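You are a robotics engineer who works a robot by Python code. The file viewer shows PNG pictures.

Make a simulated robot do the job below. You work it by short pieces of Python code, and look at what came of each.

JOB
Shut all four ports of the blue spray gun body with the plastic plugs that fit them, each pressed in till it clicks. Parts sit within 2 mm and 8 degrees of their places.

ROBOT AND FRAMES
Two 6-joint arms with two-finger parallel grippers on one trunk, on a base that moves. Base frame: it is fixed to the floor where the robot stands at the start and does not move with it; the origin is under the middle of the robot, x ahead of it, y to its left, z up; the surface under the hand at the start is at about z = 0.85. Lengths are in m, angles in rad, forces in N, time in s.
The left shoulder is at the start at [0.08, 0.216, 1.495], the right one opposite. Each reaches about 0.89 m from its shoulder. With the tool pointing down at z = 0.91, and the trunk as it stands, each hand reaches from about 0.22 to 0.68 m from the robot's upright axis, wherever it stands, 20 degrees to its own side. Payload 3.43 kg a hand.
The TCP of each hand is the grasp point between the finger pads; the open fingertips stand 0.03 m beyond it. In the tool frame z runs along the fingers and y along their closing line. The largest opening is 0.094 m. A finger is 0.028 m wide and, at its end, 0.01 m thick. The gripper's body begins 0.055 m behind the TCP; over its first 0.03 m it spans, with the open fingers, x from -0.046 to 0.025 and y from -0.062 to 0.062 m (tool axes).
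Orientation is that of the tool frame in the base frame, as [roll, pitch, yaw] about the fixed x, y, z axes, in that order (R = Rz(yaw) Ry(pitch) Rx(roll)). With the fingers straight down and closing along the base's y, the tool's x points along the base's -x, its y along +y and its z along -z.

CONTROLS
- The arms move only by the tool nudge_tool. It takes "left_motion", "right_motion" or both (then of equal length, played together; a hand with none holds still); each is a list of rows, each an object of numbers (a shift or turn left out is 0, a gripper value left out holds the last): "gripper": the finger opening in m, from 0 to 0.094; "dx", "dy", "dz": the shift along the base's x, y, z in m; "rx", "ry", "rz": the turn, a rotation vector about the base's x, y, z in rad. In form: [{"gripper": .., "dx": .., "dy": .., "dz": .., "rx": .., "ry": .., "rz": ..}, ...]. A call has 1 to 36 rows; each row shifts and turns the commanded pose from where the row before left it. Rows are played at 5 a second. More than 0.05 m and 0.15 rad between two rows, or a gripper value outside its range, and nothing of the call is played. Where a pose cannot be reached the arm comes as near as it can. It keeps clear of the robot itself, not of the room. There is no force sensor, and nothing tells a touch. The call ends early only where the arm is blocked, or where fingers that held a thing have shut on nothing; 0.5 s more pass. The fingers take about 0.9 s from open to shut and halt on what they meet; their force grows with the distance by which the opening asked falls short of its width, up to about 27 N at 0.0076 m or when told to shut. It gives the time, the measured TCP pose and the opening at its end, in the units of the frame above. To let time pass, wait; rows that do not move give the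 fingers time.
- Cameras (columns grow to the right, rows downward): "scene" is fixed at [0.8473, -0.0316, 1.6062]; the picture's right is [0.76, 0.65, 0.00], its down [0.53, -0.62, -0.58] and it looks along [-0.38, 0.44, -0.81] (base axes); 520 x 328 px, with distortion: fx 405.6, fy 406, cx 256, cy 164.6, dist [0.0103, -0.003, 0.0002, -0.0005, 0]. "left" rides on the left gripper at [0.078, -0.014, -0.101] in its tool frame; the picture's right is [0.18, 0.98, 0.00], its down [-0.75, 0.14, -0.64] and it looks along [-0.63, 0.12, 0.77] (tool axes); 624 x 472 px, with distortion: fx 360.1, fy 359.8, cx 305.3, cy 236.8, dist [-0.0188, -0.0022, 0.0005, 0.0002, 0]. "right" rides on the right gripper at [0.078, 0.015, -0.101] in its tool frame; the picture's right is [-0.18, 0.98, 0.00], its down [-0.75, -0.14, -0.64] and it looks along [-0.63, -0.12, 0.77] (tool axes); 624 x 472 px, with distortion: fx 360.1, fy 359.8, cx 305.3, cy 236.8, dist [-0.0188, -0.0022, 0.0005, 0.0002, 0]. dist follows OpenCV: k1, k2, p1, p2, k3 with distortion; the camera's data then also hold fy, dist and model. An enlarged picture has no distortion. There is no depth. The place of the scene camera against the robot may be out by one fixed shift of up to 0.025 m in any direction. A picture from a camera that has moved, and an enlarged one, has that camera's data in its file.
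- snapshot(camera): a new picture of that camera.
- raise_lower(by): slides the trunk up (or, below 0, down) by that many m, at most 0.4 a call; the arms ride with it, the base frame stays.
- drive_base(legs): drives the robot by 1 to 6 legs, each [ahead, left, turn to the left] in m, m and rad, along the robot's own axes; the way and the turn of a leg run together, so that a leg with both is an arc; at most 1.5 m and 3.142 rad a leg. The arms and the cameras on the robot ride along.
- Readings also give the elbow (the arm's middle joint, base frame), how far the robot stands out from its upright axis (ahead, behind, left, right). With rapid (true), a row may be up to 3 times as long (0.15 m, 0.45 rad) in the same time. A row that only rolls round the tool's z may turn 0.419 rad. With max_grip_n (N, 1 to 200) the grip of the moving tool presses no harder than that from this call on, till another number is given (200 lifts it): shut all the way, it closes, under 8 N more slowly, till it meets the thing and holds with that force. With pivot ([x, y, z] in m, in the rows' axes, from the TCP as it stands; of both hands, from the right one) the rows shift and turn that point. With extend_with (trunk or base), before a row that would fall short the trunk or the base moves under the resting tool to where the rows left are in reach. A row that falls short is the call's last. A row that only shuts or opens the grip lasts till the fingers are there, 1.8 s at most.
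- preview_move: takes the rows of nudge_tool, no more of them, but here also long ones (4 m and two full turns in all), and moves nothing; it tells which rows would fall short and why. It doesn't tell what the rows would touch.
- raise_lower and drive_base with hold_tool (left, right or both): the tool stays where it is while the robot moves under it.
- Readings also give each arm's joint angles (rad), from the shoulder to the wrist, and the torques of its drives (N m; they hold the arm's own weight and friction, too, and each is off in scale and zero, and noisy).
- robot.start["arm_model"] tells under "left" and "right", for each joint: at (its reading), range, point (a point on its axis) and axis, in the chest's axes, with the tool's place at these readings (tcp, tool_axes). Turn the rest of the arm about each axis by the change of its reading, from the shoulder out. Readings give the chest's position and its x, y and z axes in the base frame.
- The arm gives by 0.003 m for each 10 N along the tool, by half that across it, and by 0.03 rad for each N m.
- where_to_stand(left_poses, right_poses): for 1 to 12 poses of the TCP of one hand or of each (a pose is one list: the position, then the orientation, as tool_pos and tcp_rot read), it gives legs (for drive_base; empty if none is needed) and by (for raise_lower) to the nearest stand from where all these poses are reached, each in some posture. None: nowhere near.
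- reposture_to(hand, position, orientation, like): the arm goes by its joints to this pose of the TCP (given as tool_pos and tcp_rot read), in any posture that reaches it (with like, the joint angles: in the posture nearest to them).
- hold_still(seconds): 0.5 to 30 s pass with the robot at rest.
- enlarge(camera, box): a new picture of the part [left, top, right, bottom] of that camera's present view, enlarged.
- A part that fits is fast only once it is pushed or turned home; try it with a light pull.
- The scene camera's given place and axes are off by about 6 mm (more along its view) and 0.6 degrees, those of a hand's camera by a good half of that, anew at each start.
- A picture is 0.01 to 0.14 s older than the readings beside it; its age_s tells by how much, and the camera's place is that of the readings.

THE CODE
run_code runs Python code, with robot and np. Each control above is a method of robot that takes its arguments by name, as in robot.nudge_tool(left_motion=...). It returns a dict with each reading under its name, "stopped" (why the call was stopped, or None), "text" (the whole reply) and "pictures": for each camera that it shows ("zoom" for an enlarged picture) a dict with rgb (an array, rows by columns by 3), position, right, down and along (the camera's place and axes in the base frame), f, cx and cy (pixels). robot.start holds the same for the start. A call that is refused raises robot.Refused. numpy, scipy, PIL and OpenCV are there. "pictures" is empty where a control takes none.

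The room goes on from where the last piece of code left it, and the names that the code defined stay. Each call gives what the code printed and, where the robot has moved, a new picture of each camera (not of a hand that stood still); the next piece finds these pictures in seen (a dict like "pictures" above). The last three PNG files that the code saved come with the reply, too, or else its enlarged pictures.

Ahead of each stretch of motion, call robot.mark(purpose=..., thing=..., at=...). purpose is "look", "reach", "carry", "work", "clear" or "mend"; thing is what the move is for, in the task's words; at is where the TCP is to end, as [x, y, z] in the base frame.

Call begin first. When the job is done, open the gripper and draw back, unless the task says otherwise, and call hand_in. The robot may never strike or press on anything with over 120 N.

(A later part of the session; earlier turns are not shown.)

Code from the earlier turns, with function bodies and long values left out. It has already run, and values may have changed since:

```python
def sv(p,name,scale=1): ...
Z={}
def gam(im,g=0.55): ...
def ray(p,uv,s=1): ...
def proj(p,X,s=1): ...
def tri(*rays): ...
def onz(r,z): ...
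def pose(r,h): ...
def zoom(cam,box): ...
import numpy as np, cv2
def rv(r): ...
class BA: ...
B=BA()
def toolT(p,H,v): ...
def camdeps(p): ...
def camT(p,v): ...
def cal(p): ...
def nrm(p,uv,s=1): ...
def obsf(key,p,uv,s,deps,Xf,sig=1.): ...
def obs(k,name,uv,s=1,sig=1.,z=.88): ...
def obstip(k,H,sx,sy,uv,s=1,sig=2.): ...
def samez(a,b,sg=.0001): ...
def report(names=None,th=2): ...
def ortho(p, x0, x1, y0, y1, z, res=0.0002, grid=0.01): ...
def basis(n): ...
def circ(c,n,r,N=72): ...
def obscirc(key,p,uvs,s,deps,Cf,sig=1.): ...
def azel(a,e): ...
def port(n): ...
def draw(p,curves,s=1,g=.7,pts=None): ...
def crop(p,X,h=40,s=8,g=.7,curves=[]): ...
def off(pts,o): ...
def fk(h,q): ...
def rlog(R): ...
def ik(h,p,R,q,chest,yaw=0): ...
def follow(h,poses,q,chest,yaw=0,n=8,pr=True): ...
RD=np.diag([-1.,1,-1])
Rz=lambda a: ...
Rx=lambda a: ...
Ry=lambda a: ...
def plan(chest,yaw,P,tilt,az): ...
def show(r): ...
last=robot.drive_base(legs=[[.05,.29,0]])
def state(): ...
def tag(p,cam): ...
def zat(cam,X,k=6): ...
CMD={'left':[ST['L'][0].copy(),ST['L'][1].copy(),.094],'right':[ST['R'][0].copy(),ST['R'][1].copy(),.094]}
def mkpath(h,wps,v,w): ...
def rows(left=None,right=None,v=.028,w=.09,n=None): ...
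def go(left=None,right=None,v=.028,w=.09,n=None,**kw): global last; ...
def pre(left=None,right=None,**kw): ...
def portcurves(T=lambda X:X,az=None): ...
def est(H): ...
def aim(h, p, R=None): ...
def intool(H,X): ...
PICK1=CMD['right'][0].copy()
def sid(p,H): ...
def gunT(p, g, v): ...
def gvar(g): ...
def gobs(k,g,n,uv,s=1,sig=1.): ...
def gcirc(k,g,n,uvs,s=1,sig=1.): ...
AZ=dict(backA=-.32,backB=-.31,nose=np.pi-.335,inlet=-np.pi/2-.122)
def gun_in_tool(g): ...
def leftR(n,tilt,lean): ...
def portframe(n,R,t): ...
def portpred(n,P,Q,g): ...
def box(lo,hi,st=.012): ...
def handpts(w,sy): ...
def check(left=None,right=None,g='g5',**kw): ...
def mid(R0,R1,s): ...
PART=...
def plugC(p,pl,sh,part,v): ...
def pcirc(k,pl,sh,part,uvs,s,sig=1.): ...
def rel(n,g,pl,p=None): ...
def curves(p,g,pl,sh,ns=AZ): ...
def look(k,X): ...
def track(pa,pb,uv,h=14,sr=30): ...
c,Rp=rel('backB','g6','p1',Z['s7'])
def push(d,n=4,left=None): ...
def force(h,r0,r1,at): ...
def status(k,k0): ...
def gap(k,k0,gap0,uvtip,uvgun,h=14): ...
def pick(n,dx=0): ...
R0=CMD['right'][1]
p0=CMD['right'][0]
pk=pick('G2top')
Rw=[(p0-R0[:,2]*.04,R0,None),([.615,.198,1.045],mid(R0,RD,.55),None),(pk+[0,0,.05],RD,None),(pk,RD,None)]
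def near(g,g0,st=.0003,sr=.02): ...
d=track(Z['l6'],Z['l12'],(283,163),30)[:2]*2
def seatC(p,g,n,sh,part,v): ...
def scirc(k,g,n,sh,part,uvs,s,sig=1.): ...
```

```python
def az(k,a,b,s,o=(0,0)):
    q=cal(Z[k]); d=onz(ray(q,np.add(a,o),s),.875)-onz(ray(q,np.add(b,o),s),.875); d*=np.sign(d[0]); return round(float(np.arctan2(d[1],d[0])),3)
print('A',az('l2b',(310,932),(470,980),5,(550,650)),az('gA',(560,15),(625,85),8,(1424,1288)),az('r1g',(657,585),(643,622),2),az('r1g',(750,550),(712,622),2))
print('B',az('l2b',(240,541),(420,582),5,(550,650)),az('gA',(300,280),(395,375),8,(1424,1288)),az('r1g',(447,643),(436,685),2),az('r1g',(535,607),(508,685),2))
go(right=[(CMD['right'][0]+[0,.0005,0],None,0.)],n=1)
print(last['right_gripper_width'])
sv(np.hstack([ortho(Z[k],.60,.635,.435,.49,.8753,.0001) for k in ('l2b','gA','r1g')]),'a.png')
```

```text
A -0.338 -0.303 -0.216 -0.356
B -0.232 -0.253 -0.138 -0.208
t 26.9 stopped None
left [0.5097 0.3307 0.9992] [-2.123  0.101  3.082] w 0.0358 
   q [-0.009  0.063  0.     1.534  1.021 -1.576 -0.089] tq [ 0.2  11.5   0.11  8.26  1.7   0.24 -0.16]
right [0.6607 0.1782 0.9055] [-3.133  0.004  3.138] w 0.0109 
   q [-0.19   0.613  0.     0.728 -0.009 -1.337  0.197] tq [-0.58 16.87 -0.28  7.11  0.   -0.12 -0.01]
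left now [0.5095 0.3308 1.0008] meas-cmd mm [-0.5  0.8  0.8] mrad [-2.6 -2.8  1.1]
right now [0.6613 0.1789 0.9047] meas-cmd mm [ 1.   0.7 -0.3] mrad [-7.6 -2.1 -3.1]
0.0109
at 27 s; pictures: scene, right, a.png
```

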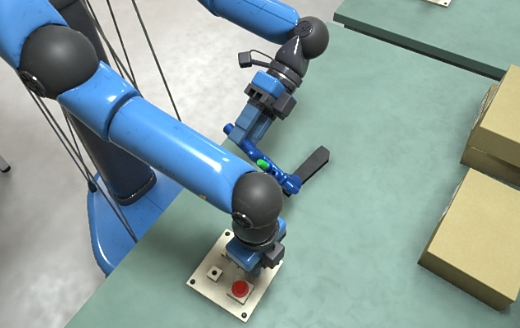

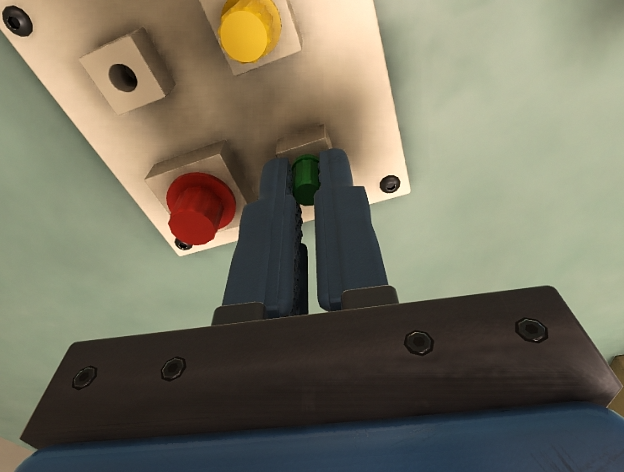

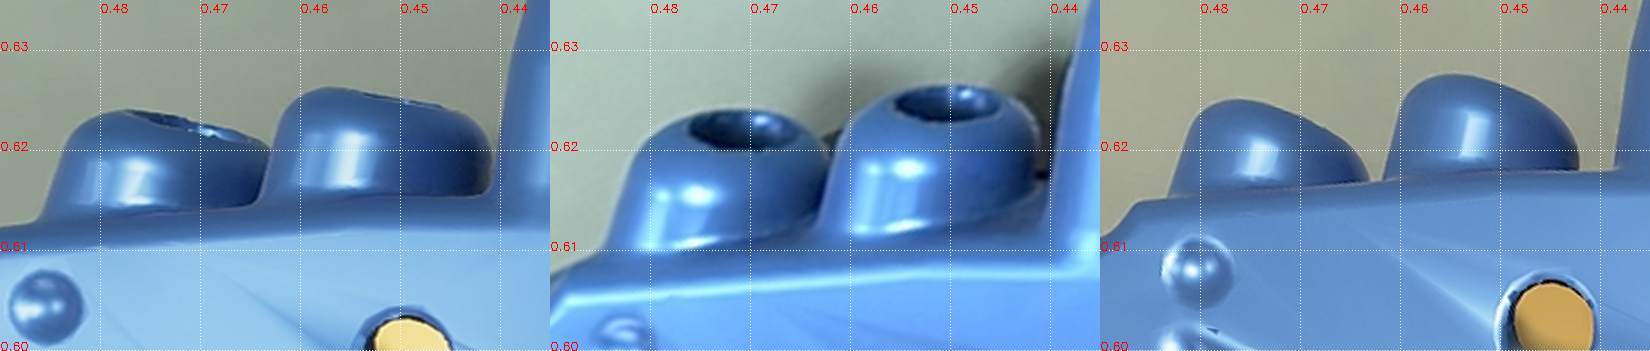

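```python
AZ.update(backB=-.21,backA=-.30)
B.var('p2',[.0052,0,.0331,0,0],[.001,.0003,.001,.03,.01])
c,Rp=portframe('backA',*gunT(Z['s12'],'g12',B.v))
tgt=c-Rp@(B.v['p2'][:3]+[0,0,.0135])-[.0004,.001,0]; p0=CMD['right'][0]
Rw=[(p0+[0,0,.035],RD,None),([.635,.195,1.04],mid(RD,Rp,.5),None),(tgt-Rp[:,2]*.045,Rp,None),(tgt,Rp,None)]
def quiet(left,right,g,**kw):
    import io,contextlib
    f=io.StringIO()
    with contextlib.redirect_stdout(f): check(left,right,g,**kw)
    return f.getvalue()
txt=quiet(None,Rw,'g12',n=18);print(txt);assert 'every row is in reach' in txt
robot.mark(purpose='carry',thing='second green plug to the upper back port',at=list(map(float,tgt)))
go(right=Rw,n=18);look('13',c);ref=last
Z['r13p']=zoom('right',[254,125,358,204]);sv(gam(Z['r13p']['rgb'],.6),'b.png',2)
```

```text
gun z, L z, R z, hand-hand, hand-gun, margins
[[0.911 0.958 0.877 0.085 0.044 0.424 0.669]
 [0.911 0.958 0.885 0.085 0.044 0.424 0.635]
 [0.911 0.958 0.896 0.085 0.044 0.424 0.586]
 [0.911 0.958 0.911 0.087 0.044 0.424 0.528]
 [0.911 0.958 0.927 0.092 0.051 0.424 0.472]
 [0.911 0.958 0.947 0.1   0.065 0.424 0.414]
 [0.911 0.958 0.969 0.111 0.059 0.424 0.36 ]
 [0.911 0.958 0.989 0.122 0.051 0.424 0.321]
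 [0.911 0.958 1.004 0.121 0.051 0.424 0.305]
 [0.911 0.958 1.016 0.109 0.054 0.424 0.303]
 [0.911 0.958 1.027 0.096 0.043 0.424 0.311]
 [0.911 0.958 1.035 0.087 0.036 0.424 0.338]
 [0.911 0.958 1.039 0.08  0.032 0.424 0.384]
 [0.911 0.958 1.037 0.075 0.027 0.424 0.421]
 [0.911 0.958 1.026 0.071 0.017 0.424 0.461]
 [0.911 0.958 1.014 0.07  0.016 0.424 0.503]
 [0.911 0.958 1.005 0.071 0.017 0.424 0.533]
 [0.911 0.958 1.002 0.071 0.017 0.424 0.543]]
{'left': array([-0.  ,  0.07,  0.  ,  1.53,  1.02, -1.58, -0.09]), 'right': array([-0.22,  0.19,  0.  ,  1.71,  0.41, -1.46,  0.5 ])}
every row is in reach

t 30.8 stopped None
left [0.5097 0.3307 0.9992] [-2.123  0.101  3.082] w 0.0358 
   q [-0.009  0.063  0.     1.534  1.021 -1.576 -0.089] tq [ 0.38 11.77  0.    8.12  1.72  0.24 -0.16]
right [0.5989 0.2634 1.0461] [2.581 0.185 2.858] w 0.0109 
   q [-0.218  0.188  0.     1.717  0.403 -1.473  0.497] tq [-0.68 11.64 -0.34  8.5   0.3   0.58  0.03]
left now [0.5095 0.3308 1.0007] meas-cmd mm [-0.5  0.8  0.7] mrad [-2.6 -2.7  1.1]
right now [0.5974 0.265  1.0445] meas-cmd mm [0.3 2.2 0.7] mrad [-9.6 -1.4  1.9]
at 31 s; pictures: scene, right, c.png, b.png
```

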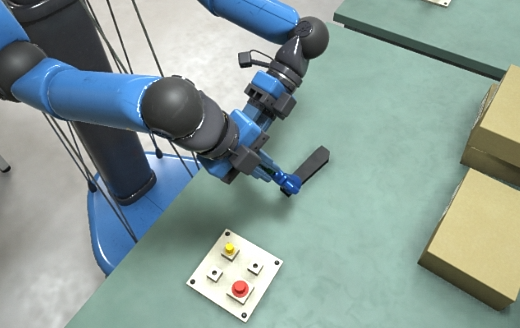

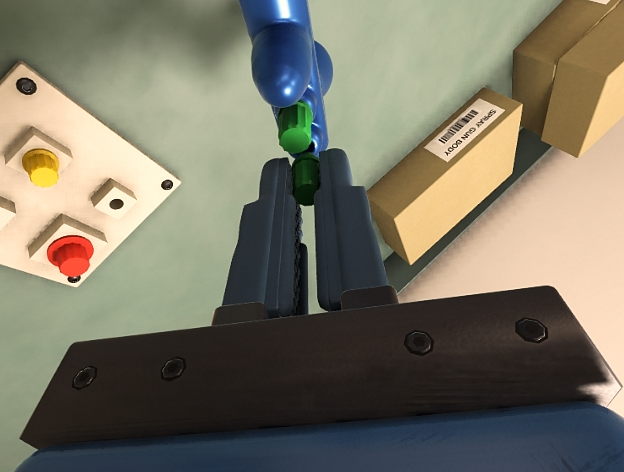

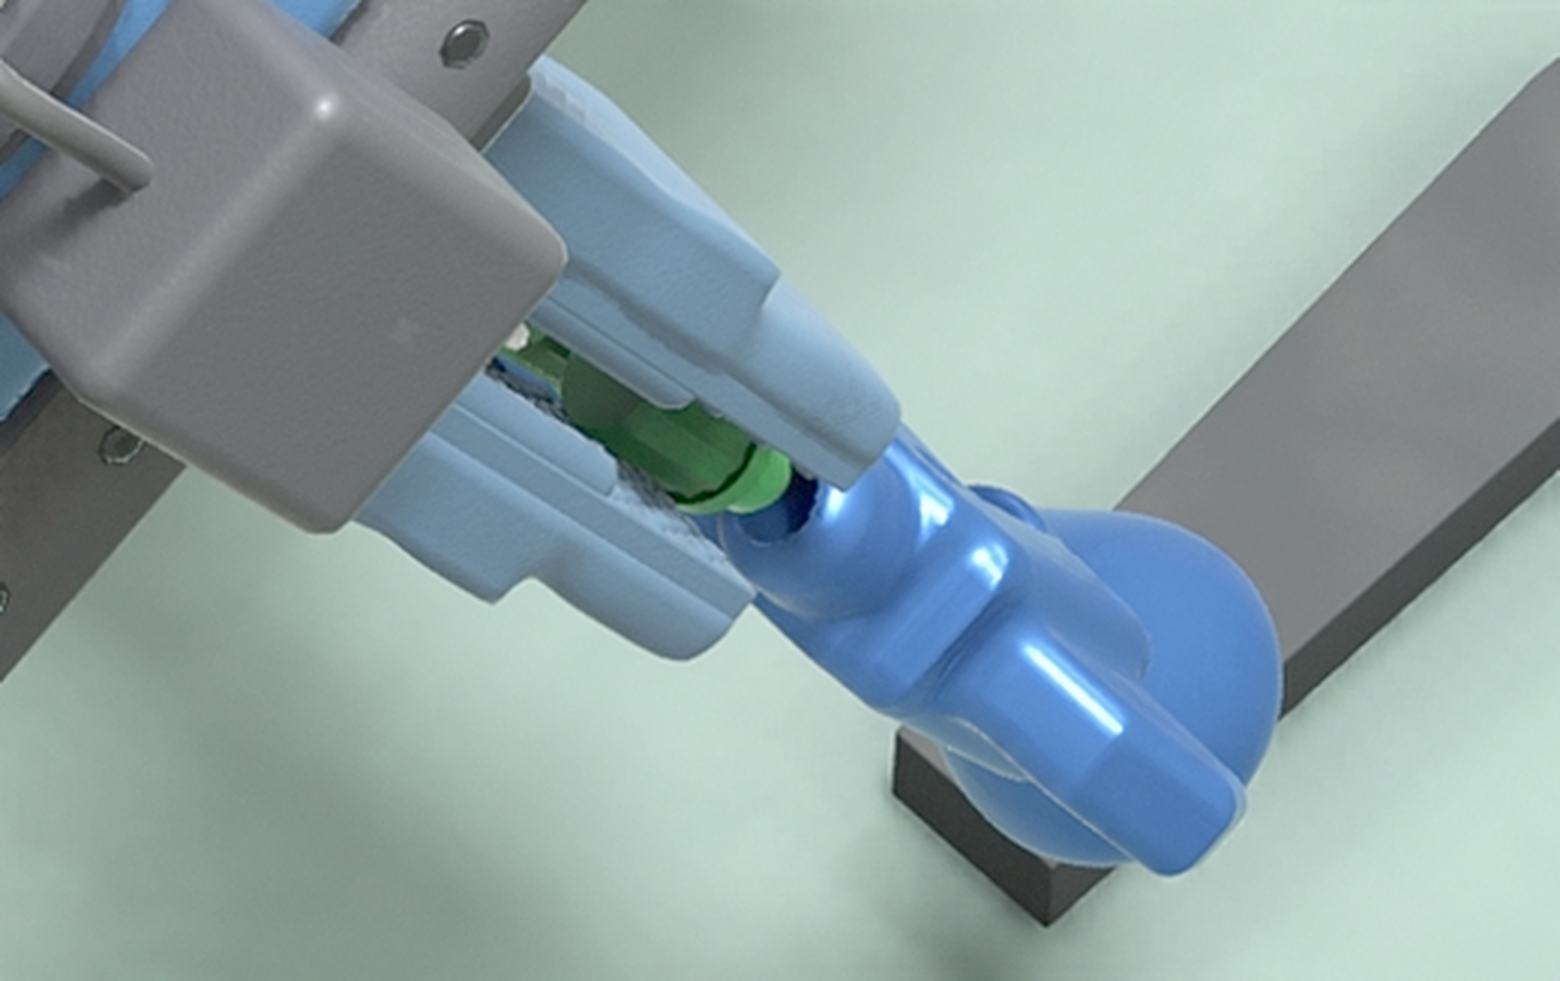

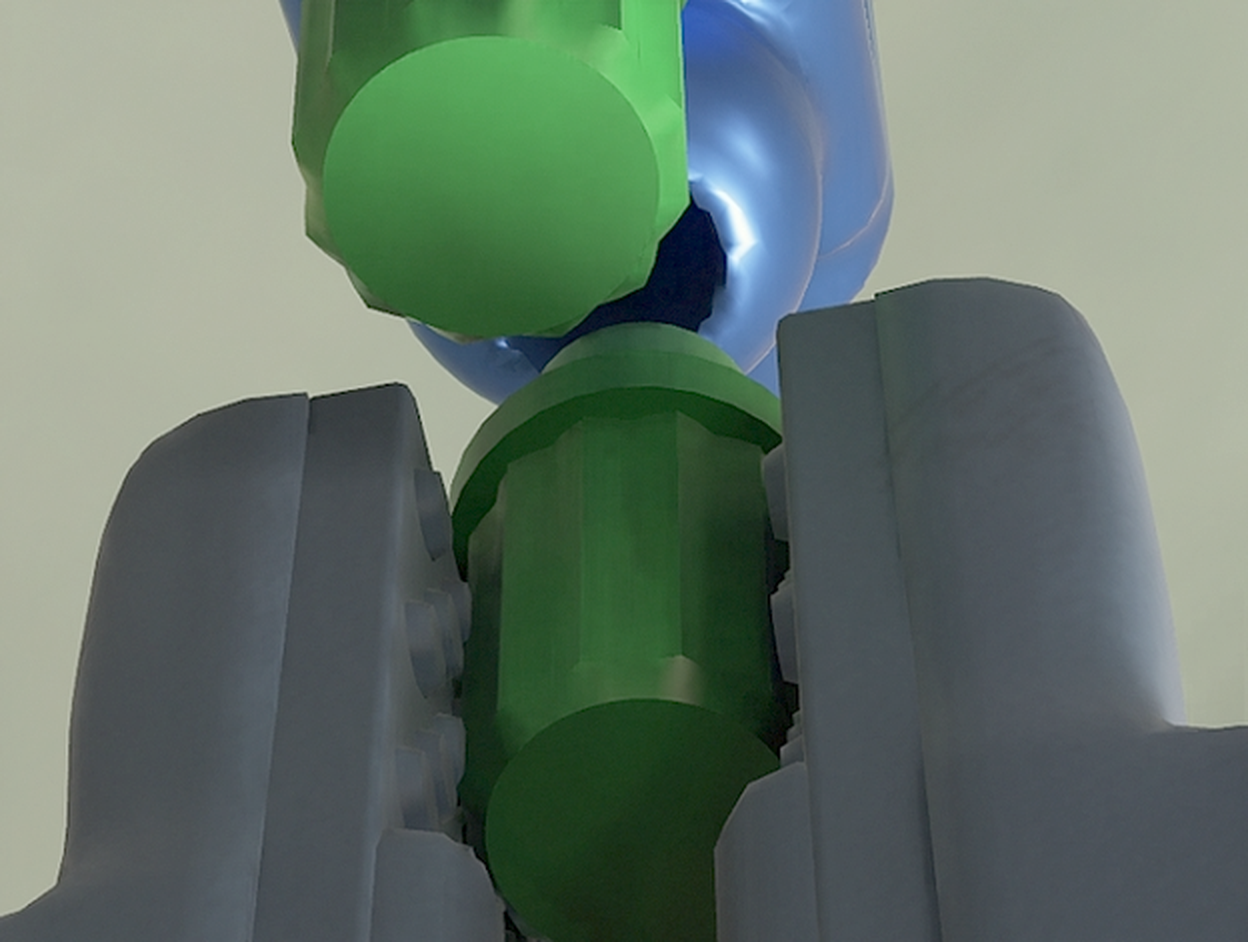

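```python
for k in ('r13p','s13'): Z[k]['L']=Z['s12']['L']
scirc('r13p','g12','backB','green','top',[(323,185),(340,122),(385,72),(440,44),(495,36),(555,47),(610,80),(648,132),(660,190),(648,250),(600,305),(500,336),(410,319),(345,262)],2,1)
gcirc('r13p','g12','backA',[(693,197),(716,229),(727,262),(716,305),(700,328),(506,341),(527,360)],2,1.5)
pcirc('r13p','p2','green','end',[(565,345),(600,327),(645,321),(685,329),(720,349)],2)
pcirc('r13p','p2','green','fb',[(452,485),(468,440),(505,397),(560,364),(630,350),(695,357),(745,376),(776,396)],2)
pcirc('r13p','p2','green','ft',[(455,508),(487,452),(535,414),(590,393),(645,387),(700,395),(750,415),(778,437)],2)
pcirc('r13p','p2','green','top',[(485,830),(498,778),(535,734),(590,705),(645,698),(700,707),(750,732),(778,760),(495,880),(530,922)],2)
gcirc('s13','g12','backA',[(740,524),(752,537),(770,541),(793,535),(812,515),(821,487)],3,.7)
pcirc('s13','p2','green','end',[(742,513),(768,507),(785,489),(791,466)],3,.7)
pcirc('s13','p2','green','ft',[(680,502),(706,501),(731,485),(749,461),(756,442)],3,.8)
pcirc('s13','p2','green','top',[(562,388),(572,414),(596,428),(625,420),(643,400)],3,1)
obstip('s13','R',-1,1,(846,492),3,1);obstip('s13','R',-1,-1,(756,595),3,1)
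B.solve(5);report(['p2','seat_backB','backA'],2.5);c,Rp=rel('backA','g12','p2',Z['s13'])
```

```text
p2 [0.0047 0.     0.0329 0.0006 0.0029] sd mm [0.1 0.1 0.4 3.5 2.5]
seat_backB [ 0.0007 -0.2159  0.013 ] sd mm [ 0.2  7.9 18. ]
backA [ 0.6222  0.4705  0.8755 -0.2891  0.004   0.0047] sd mm [ 0.4  0.5  0.7 13.8  8.9  0. ]
 big ('r6p', 'p1', 'top') 3.1
port - plug seat, right tool mm [ 2.24 -1.08 15.68] rot [-0.015  0.008  0.009]
at 31 s; pictures: none, as the robot has not moved
```

```python
def insert(dx,dy,z1,z2,n=8):
    p,R=CMD['right'][:2]; go(right=[(p+R@[dx,dy,z1]/1000,None,None),(p+R@[dx,dy,z2]/1000,None,None)],n=n)
robot.mark(purpose='work',thing='second green plug into the upper back port',at=list(map(float,c-Rp@B.v['p2'][:3])))
insert(2.24,-1.08,3.5,21.5,9);look('14',c);status('14','13');gap('14','13',15.68,(706/3,462/3),(965/3,590/3),12)
```

```text
t 33.1 stopped None
left [0.5103 0.332  0.998 ] [-2.132  0.086  3.099] w 0.0353 
   q [-0.007  0.061  0.     1.536  1.012 -1.571 -0.072] tq [-1.13 12.43 -0.08  9.36  2.79 -0.26 -0.76]
right [0.6016 0.2714 1.0272] [2.58  0.184 2.861] w 0.0109 
   q [-0.237  0.195  0.     1.653  0.4   -1.414  0.492] tq [-1.75 11.29 -0.27  6.19  0.53  0.67 -0.04]
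left now [0.5095 0.3324 0.9999] meas-cmd mm [-0.5  2.4 -0.1] mrad [ 5.4 11.8 13.4]
right now [0.6017 0.2746 1.0279] meas-cmd mm [0.6 1.9 2.9] mrad [-10.3   3.1   1.7]
force on right (tool) [-0.1 -1.  -6.8] on left [-1.  -0.   5.3]
gun in grip px [-9.78  4.75  0.96] [3.62 2.12 0.9 ]
plug px [28.68 16.89  0.95] gun px [11.33  2.25  0.98] px/mm [1.7708 1.096 ] gap mm 4.64 lateral -0.98
at 33 s; pictures: scene, right, b.png, c.png
```

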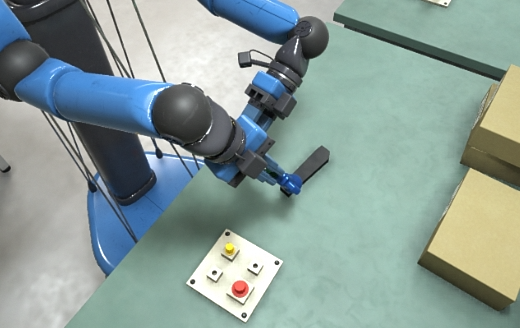

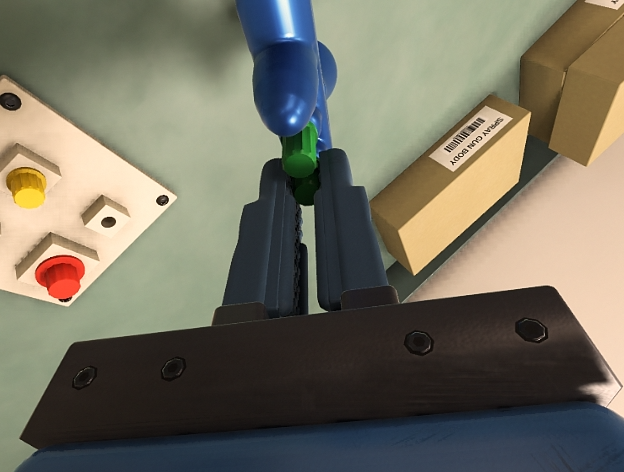

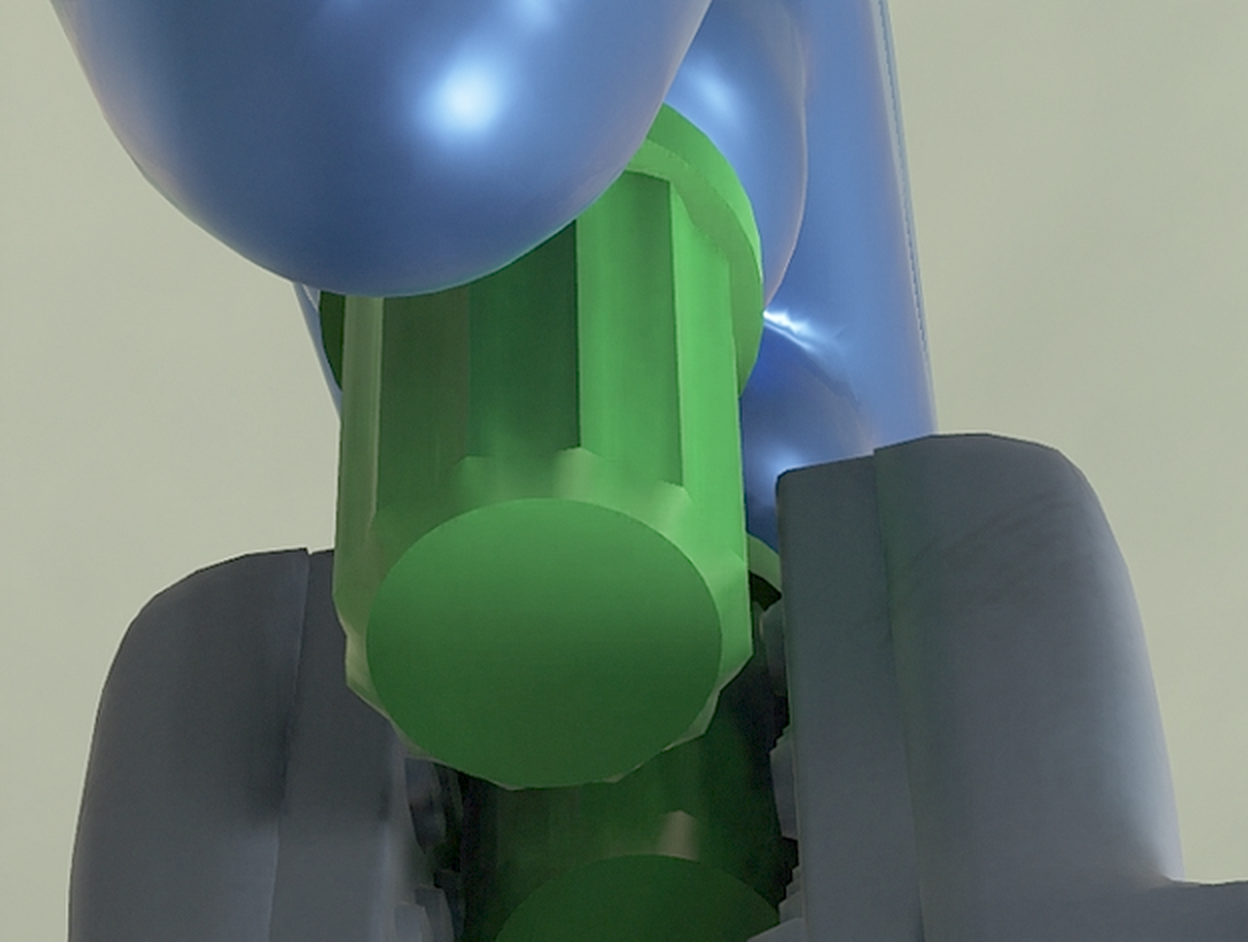

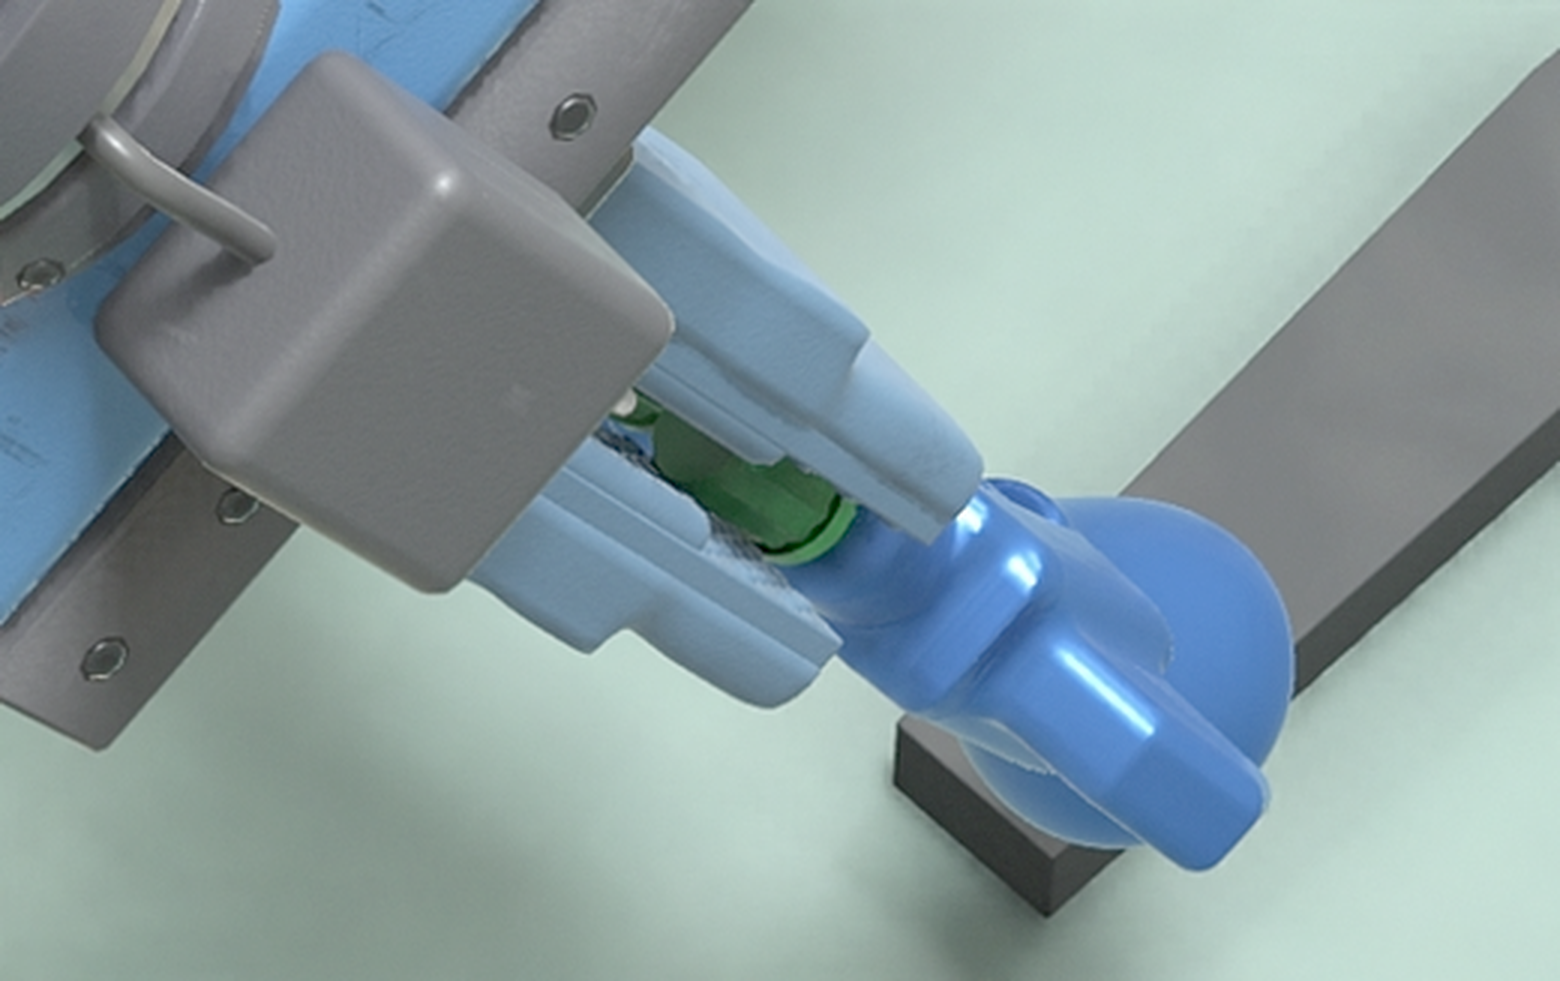

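```python
near('g14','g12',.001,.05);B.var('p2b',B.v['p2'],[.0002,.0001,.0002,.03,.003])
d=track(Z['l6'],Z['l14'],(283,163),30)[:2]*2; gcirc('l14','g14','inlet',off([(504,318),(515,301),(548,292),(590,301),(617,319),(627,338),(613,355),(580,360),(542,352),(513,335)],d),2,1)
gobs('l14','g14','Dc',np.array((574,809))+track(Z['l6'],Z['l14'],(280,392),20)[:2]*2,2,1.5)
scirc('r14','g14','backB','green','top',[(366,645),(383,583),(430,533),(490,505),(545,498),(610,508),(668,541),(708,592),(722,645),(708,705),(660,755),(555,787),(460,771),(390,719)],2,1)
scirc('r14','g14','backB','green','fb',[(665,103),(710,139),(745,190),(762,245),(319,298)],2,1.5)
pcirc('r14','p2b','green','top',[(500,930),(535,891),(590,863),(645,855),(700,863),(750,888),(778,915)],2)
pcirc('r14','p2b','green','fb',[(750,535),(776,555)],2)
pcirc('s14','p2b','green','ft',[(766,551),(792,551),(817,536),(835,512),(842,493)],3,.8)
obstip('s14','R',-1,1,(932,545),3,1);obstip('s14','R',-1,-1,(841,646),3,1)
B.solve(5);report(['g12','g14','p2b','seat_backB'],2.5);rel('backA','g14','p2b',Z['s14'])
sv(np.hstack([gam(Z[k]['rgb'],.55)[100:470,150:440] for k in ('l13','l14')]),'a.png',2.5)
sv(draw(Z['s14'],curves(Z['s14'],'g14','p2b','green'),3),'b.png')
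```

```text
g12 [-0.0003 -0.0008  0.0012 -0.0061  0.1461  0.0036] sd mm [ 0.4  0.4  0.6 15.6  5.8  4.1]
g14 [-0.0013 -0.0013  0.0011 -0.0084  0.1496 -0.0301] sd mm [ 0.5  0.4  0.8 17.2  8.2  5. ]
p2b [0.0047 0.     0.0328 0.0012 0.0025] sd mm [0.1 0.1 0.2 6.3 2.6]
seat_backB [ 0.0007 -0.221   0.0146] sd mm [ 0.2  6.3 16.8]
 big ('r6p', 'p1', 'top') 3.0
port - plug seat, right tool mm [0.55 0.23 3.57] rot [-0.024  0.06   0.008]
at 33 s; pictures: a.png, b.png
```

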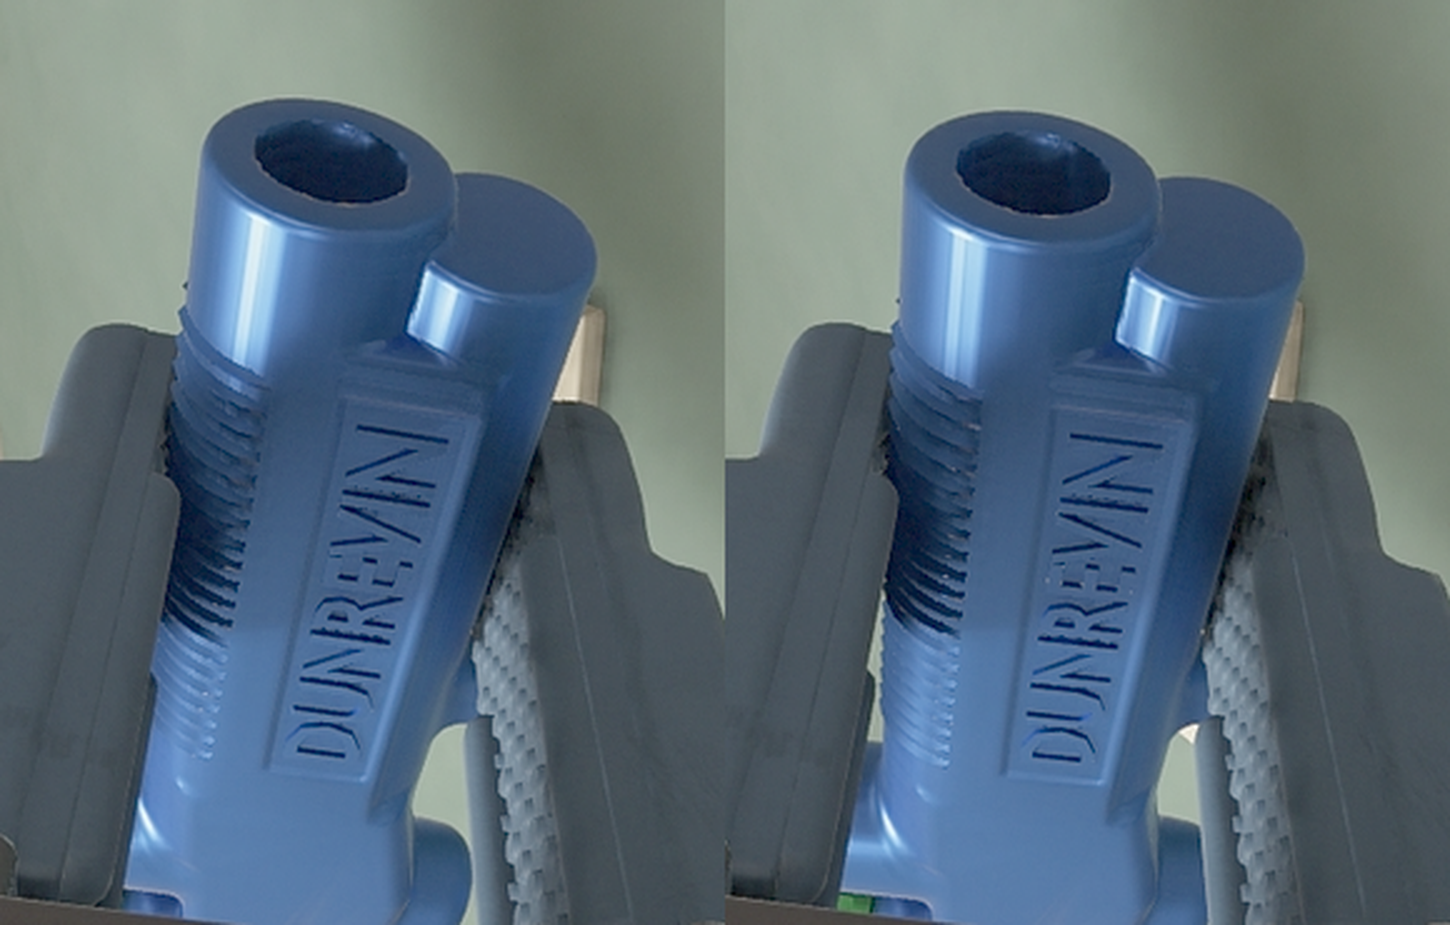

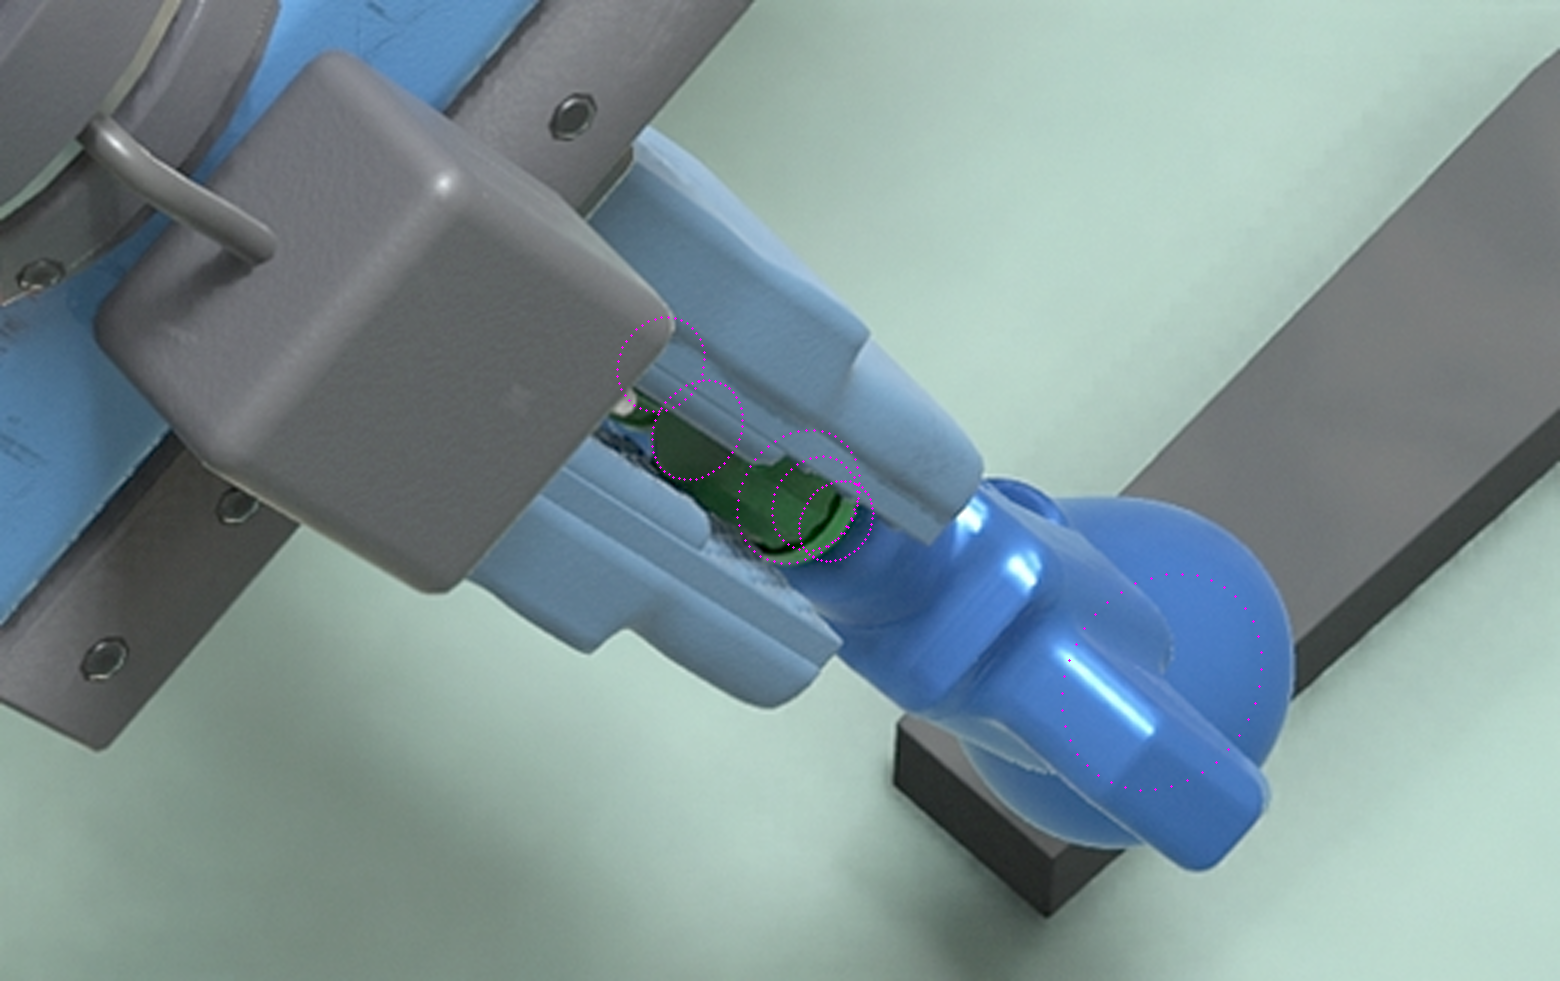

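```python
def leftfix(rot_tool,shift_mm,cc):
    Q=CMD['right'][1]; D=rv(-Q@np.array(rot_tool)); p,R=CMD['left'][:2]; return [(cc+D@(p-cc)+Q@np.array(shift_mm)/1000,D@R,None)]
c14,_=rel('backA','g14','p2b',Z['s14']);Lw=leftfix([-.015,.06,0],[0,0,-5],c14);print(Lw[0][0]-CMD['left'][0])
go(left=Lw,n=4);look('15',c);status('15','13');gap('15','14',3.57,(792/3,512/3),(1000/3,597/3),12)
print('B top in right cam',track(Z['r14'],Z['r15'],(272,322),85,40))
```

```text
port - plug seat, right tool mm [0.55 0.23 3.57] rot [-0.024  0.06   0.008]
[-0.0001  0.001  -0.0012]
t 34.0 stopped None
left [0.5096 0.3333 0.996 ] [-2.114  0.122  3.072] w 0.036 
   q [ 0.002  0.068  0.     1.51   1.033 -1.574 -0.138] tq [-2.08 12.79  0.07 10.11  3.43 -0.78 -0.96]
right [0.6005 0.272  1.0278] [2.584 0.184 2.862] w 0.0109 
   q [-0.237  0.195  0.     1.656  0.398 -1.417  0.494] tq [-1.94 10.88 -0.23  6.36  0.4   1.03  0.03]
left now [0.5098 0.3331 0.9949] meas-cmd mm [-0.1  2.2 -3.9] mrad [ 9.2 23.4 20.8]
right now [0.6013 0.2737 1.029 ] meas-cmd mm [0.1 1.  4. ] mrad [-8.5  3.5  2.1]
force on right (tool) [ 1.4 -1.2 -9.2] on left [-2.3 -0.1  8.1]
gun in grip px [-3.01  2.63  0.98] [1.52 1.18 0.94]
plug px [-1.11 -0.84  0.93] gun px [-5.17 -1.22  0.99] px/mm [1.7672 1.0927] gap mm 1.95 lateral 0.54
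B top in right cam [0.13 2.95 0.95]
at 34 s; pictures: scene, b.png, c.png
```

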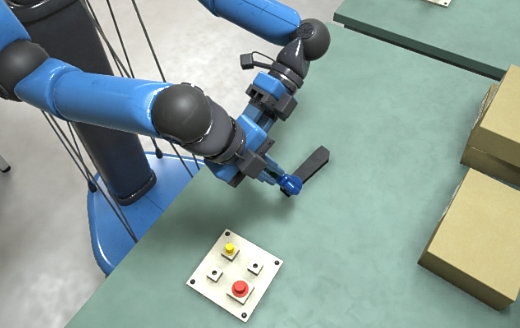

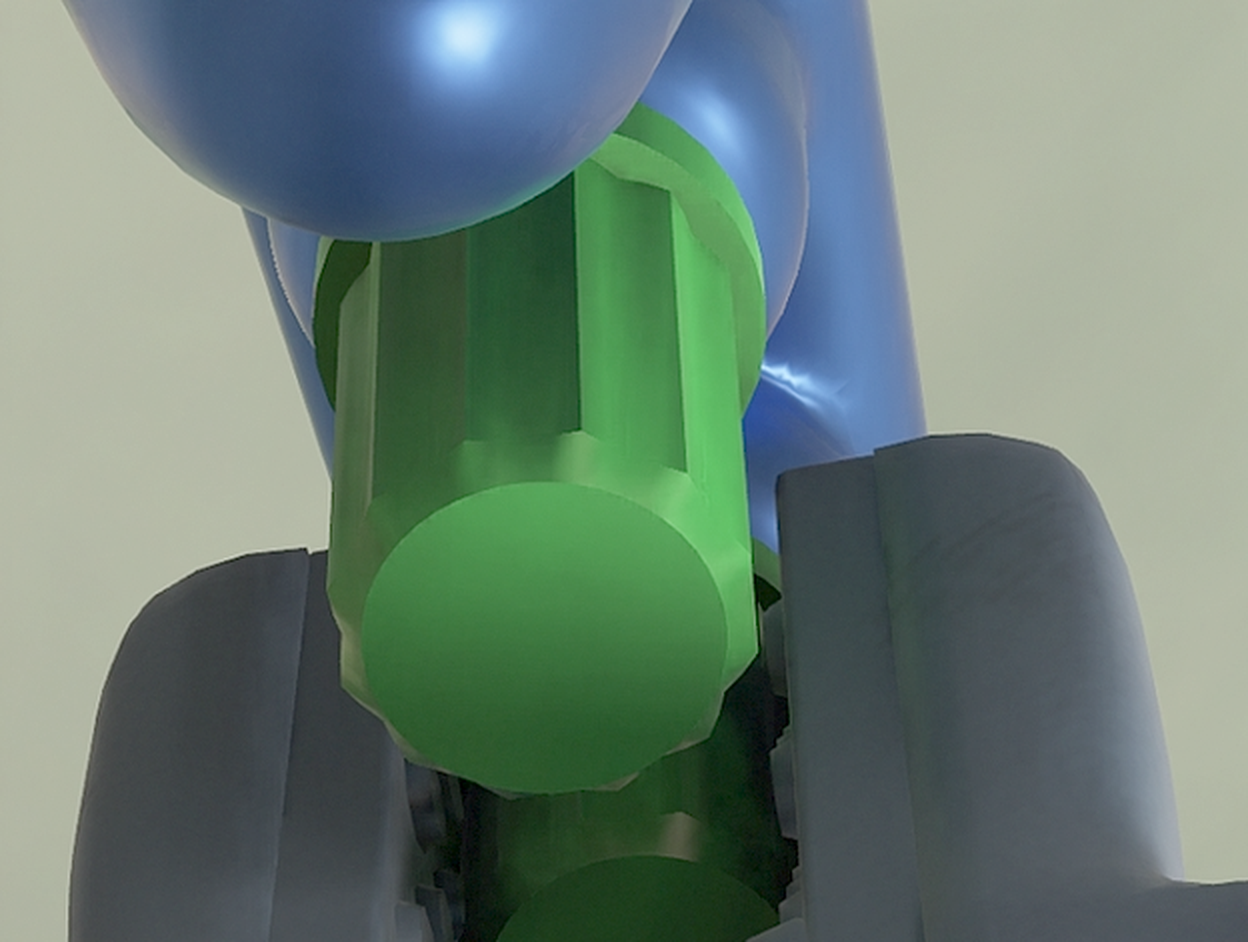

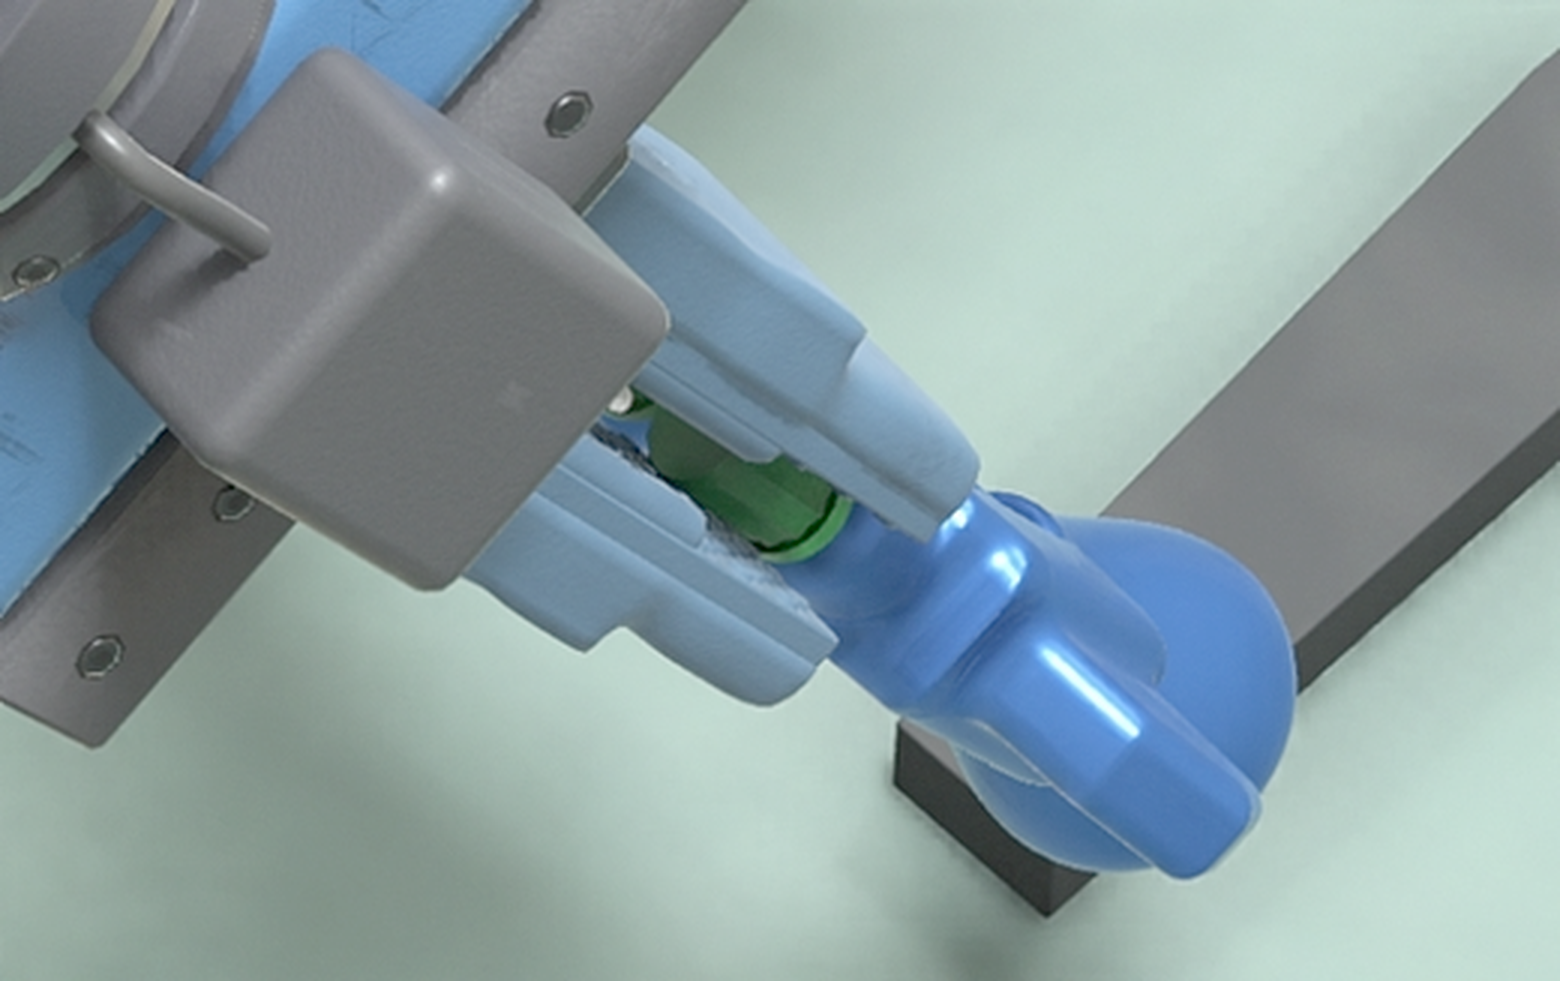

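```python
INL=[(504,318),(515,301),(548,292),(590,301),(617,319),(627,338),(613,355),(580,360),(542,352),(513,335)]
def leftobs(k,g,g0):
    near(g,g0,.001,.05); gcirc('l'+k,g,'inlet',off(INL,track(Z['l6'],Z['l'+k],(283,163),30)[:2]*2),2,1); gobs('l'+k,g,'Dc',np.array((574,809))+track(Z['l6'],Z['l'+k],(280,392),20)[:2]*2,2,1.5)
leftobs('15','g15','g12')
scirc('r15','g15','backB','green','top',[(361,640),(378,574),(427,519),(488,490),(545,482),(612,492),(672,527),(713,582),(728,640),(713,705),(662,760),(555,794),(455,775),(385,718)],2,1)
scirc('r15','g15','backB','green','fb',[(640,103),(690,134),(735,183),(760,245),(320,240)],2,1.5)
pcirc('s15','p2b','green','ft',[(763,548),(789,548),(814,533),(832,509),(839,490)],3,.8)
obstip('s15','R',-1,1,(928,542),3,1);obstip('s15','R',-1,-1,(838,643),3,1)
B.var('lug',[.611,.485,.8755],.004)
for k,g,uv in (('s13','g12',(965,590)),('s14','g14',np.array((965,590))+track(Z['s13'],Z['s14'],(965/3,590/3),18)[:2]*3),('s15','g15',np.array((965,590))+track(Z['s13'],Z['s15'],(965/3,590/3),18)[:2]*3)): gobs(k,g,'lug',uv,3,.5)
B.solve(5);report(['g14','g15','lug'],2.5);rel('backA','g14','p2b',Z['s14']);rel('backA','g15','p2b',Z['s15']);
```

```text
g14 [-0.0013 -0.0013  0.0011 -0.0013  0.1487 -0.029 ] sd mm [ 0.4  0.4  0.7 16.   6.6  4.8]
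g15 [-0.0007 -0.001   0.0007 -0.0015  0.1453 -0.0043] sd mm [ 0.4  0.4  0.7 16.   6.5  4.7]
lug [0.6087 0.487  0.8793] sd mm [3.2 1.1 0.7]
 big ('r6p', 'p1', 'top') 3.4
port - plug seat, right tool mm [0.4  0.1  3.93] rot [-0.017  0.058  0.006]
port - plug seat, right tool mm [-0.09  0.14  0.28] rot [-0.005 -0.012  0.004]
at 34 s; pictures: none, as the robot has not moved
```

```python
push([0,0,-6.5],4,left=leftfix([.012,-.06,0],[0,0,5],c14));look('16',c);status('16','13');gap('16','15',.3,(789/3,509/3),(985/3,593/3),12)
print('B top in right cam',track(Z['r15'],Z['r16'],(272,322),85,40))
```

```text
t 35.0 stopped None
left [0.5092 0.3313 0.9985] [-2.116  0.103  3.081] w 0.0357 
   q [-0.007  0.066  0.     1.525  1.026 -1.576 -0.099] tq [ 0.85 12.1   0.06  7.3   1.49  0.39  0.04]
right [0.6017 0.2684 1.0311] [2.581 0.188 2.86 ] w 0.0109 
   q [-0.232  0.192  0.     1.67   0.398 -1.426  0.494] tq [-1.22 11.55 -0.33  8.52  0.68  0.47  0.02]
left now [0.5098 0.3309 0.9999] meas-cmd mm [-0.5  1.  -0.1] mrad [-3.7 -6.7 -3.5]
right now [0.6    0.2697 1.0302] meas-cmd mm [ 0.8  0.1 -0.2] mrad [-9.3  1.3 -0.5]
force on right (tool) [-1.1 -1.1  0.1] on left [ 0.8  0.6 -1.5]
gun in grip px [-1.43  1.36  0.99] [1.21 0.62 0.86]
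plug px [-7.23 -0.31  0.94] gun px [-6.31 -0.66  0.99] px/mm [1.7661 1.0916] gap mm 0.53 lateral -0.23
B top in right cam [-0.48  4.27  0.99]
at 35 s; pictures: scene, right, left, b.png, c.png
```

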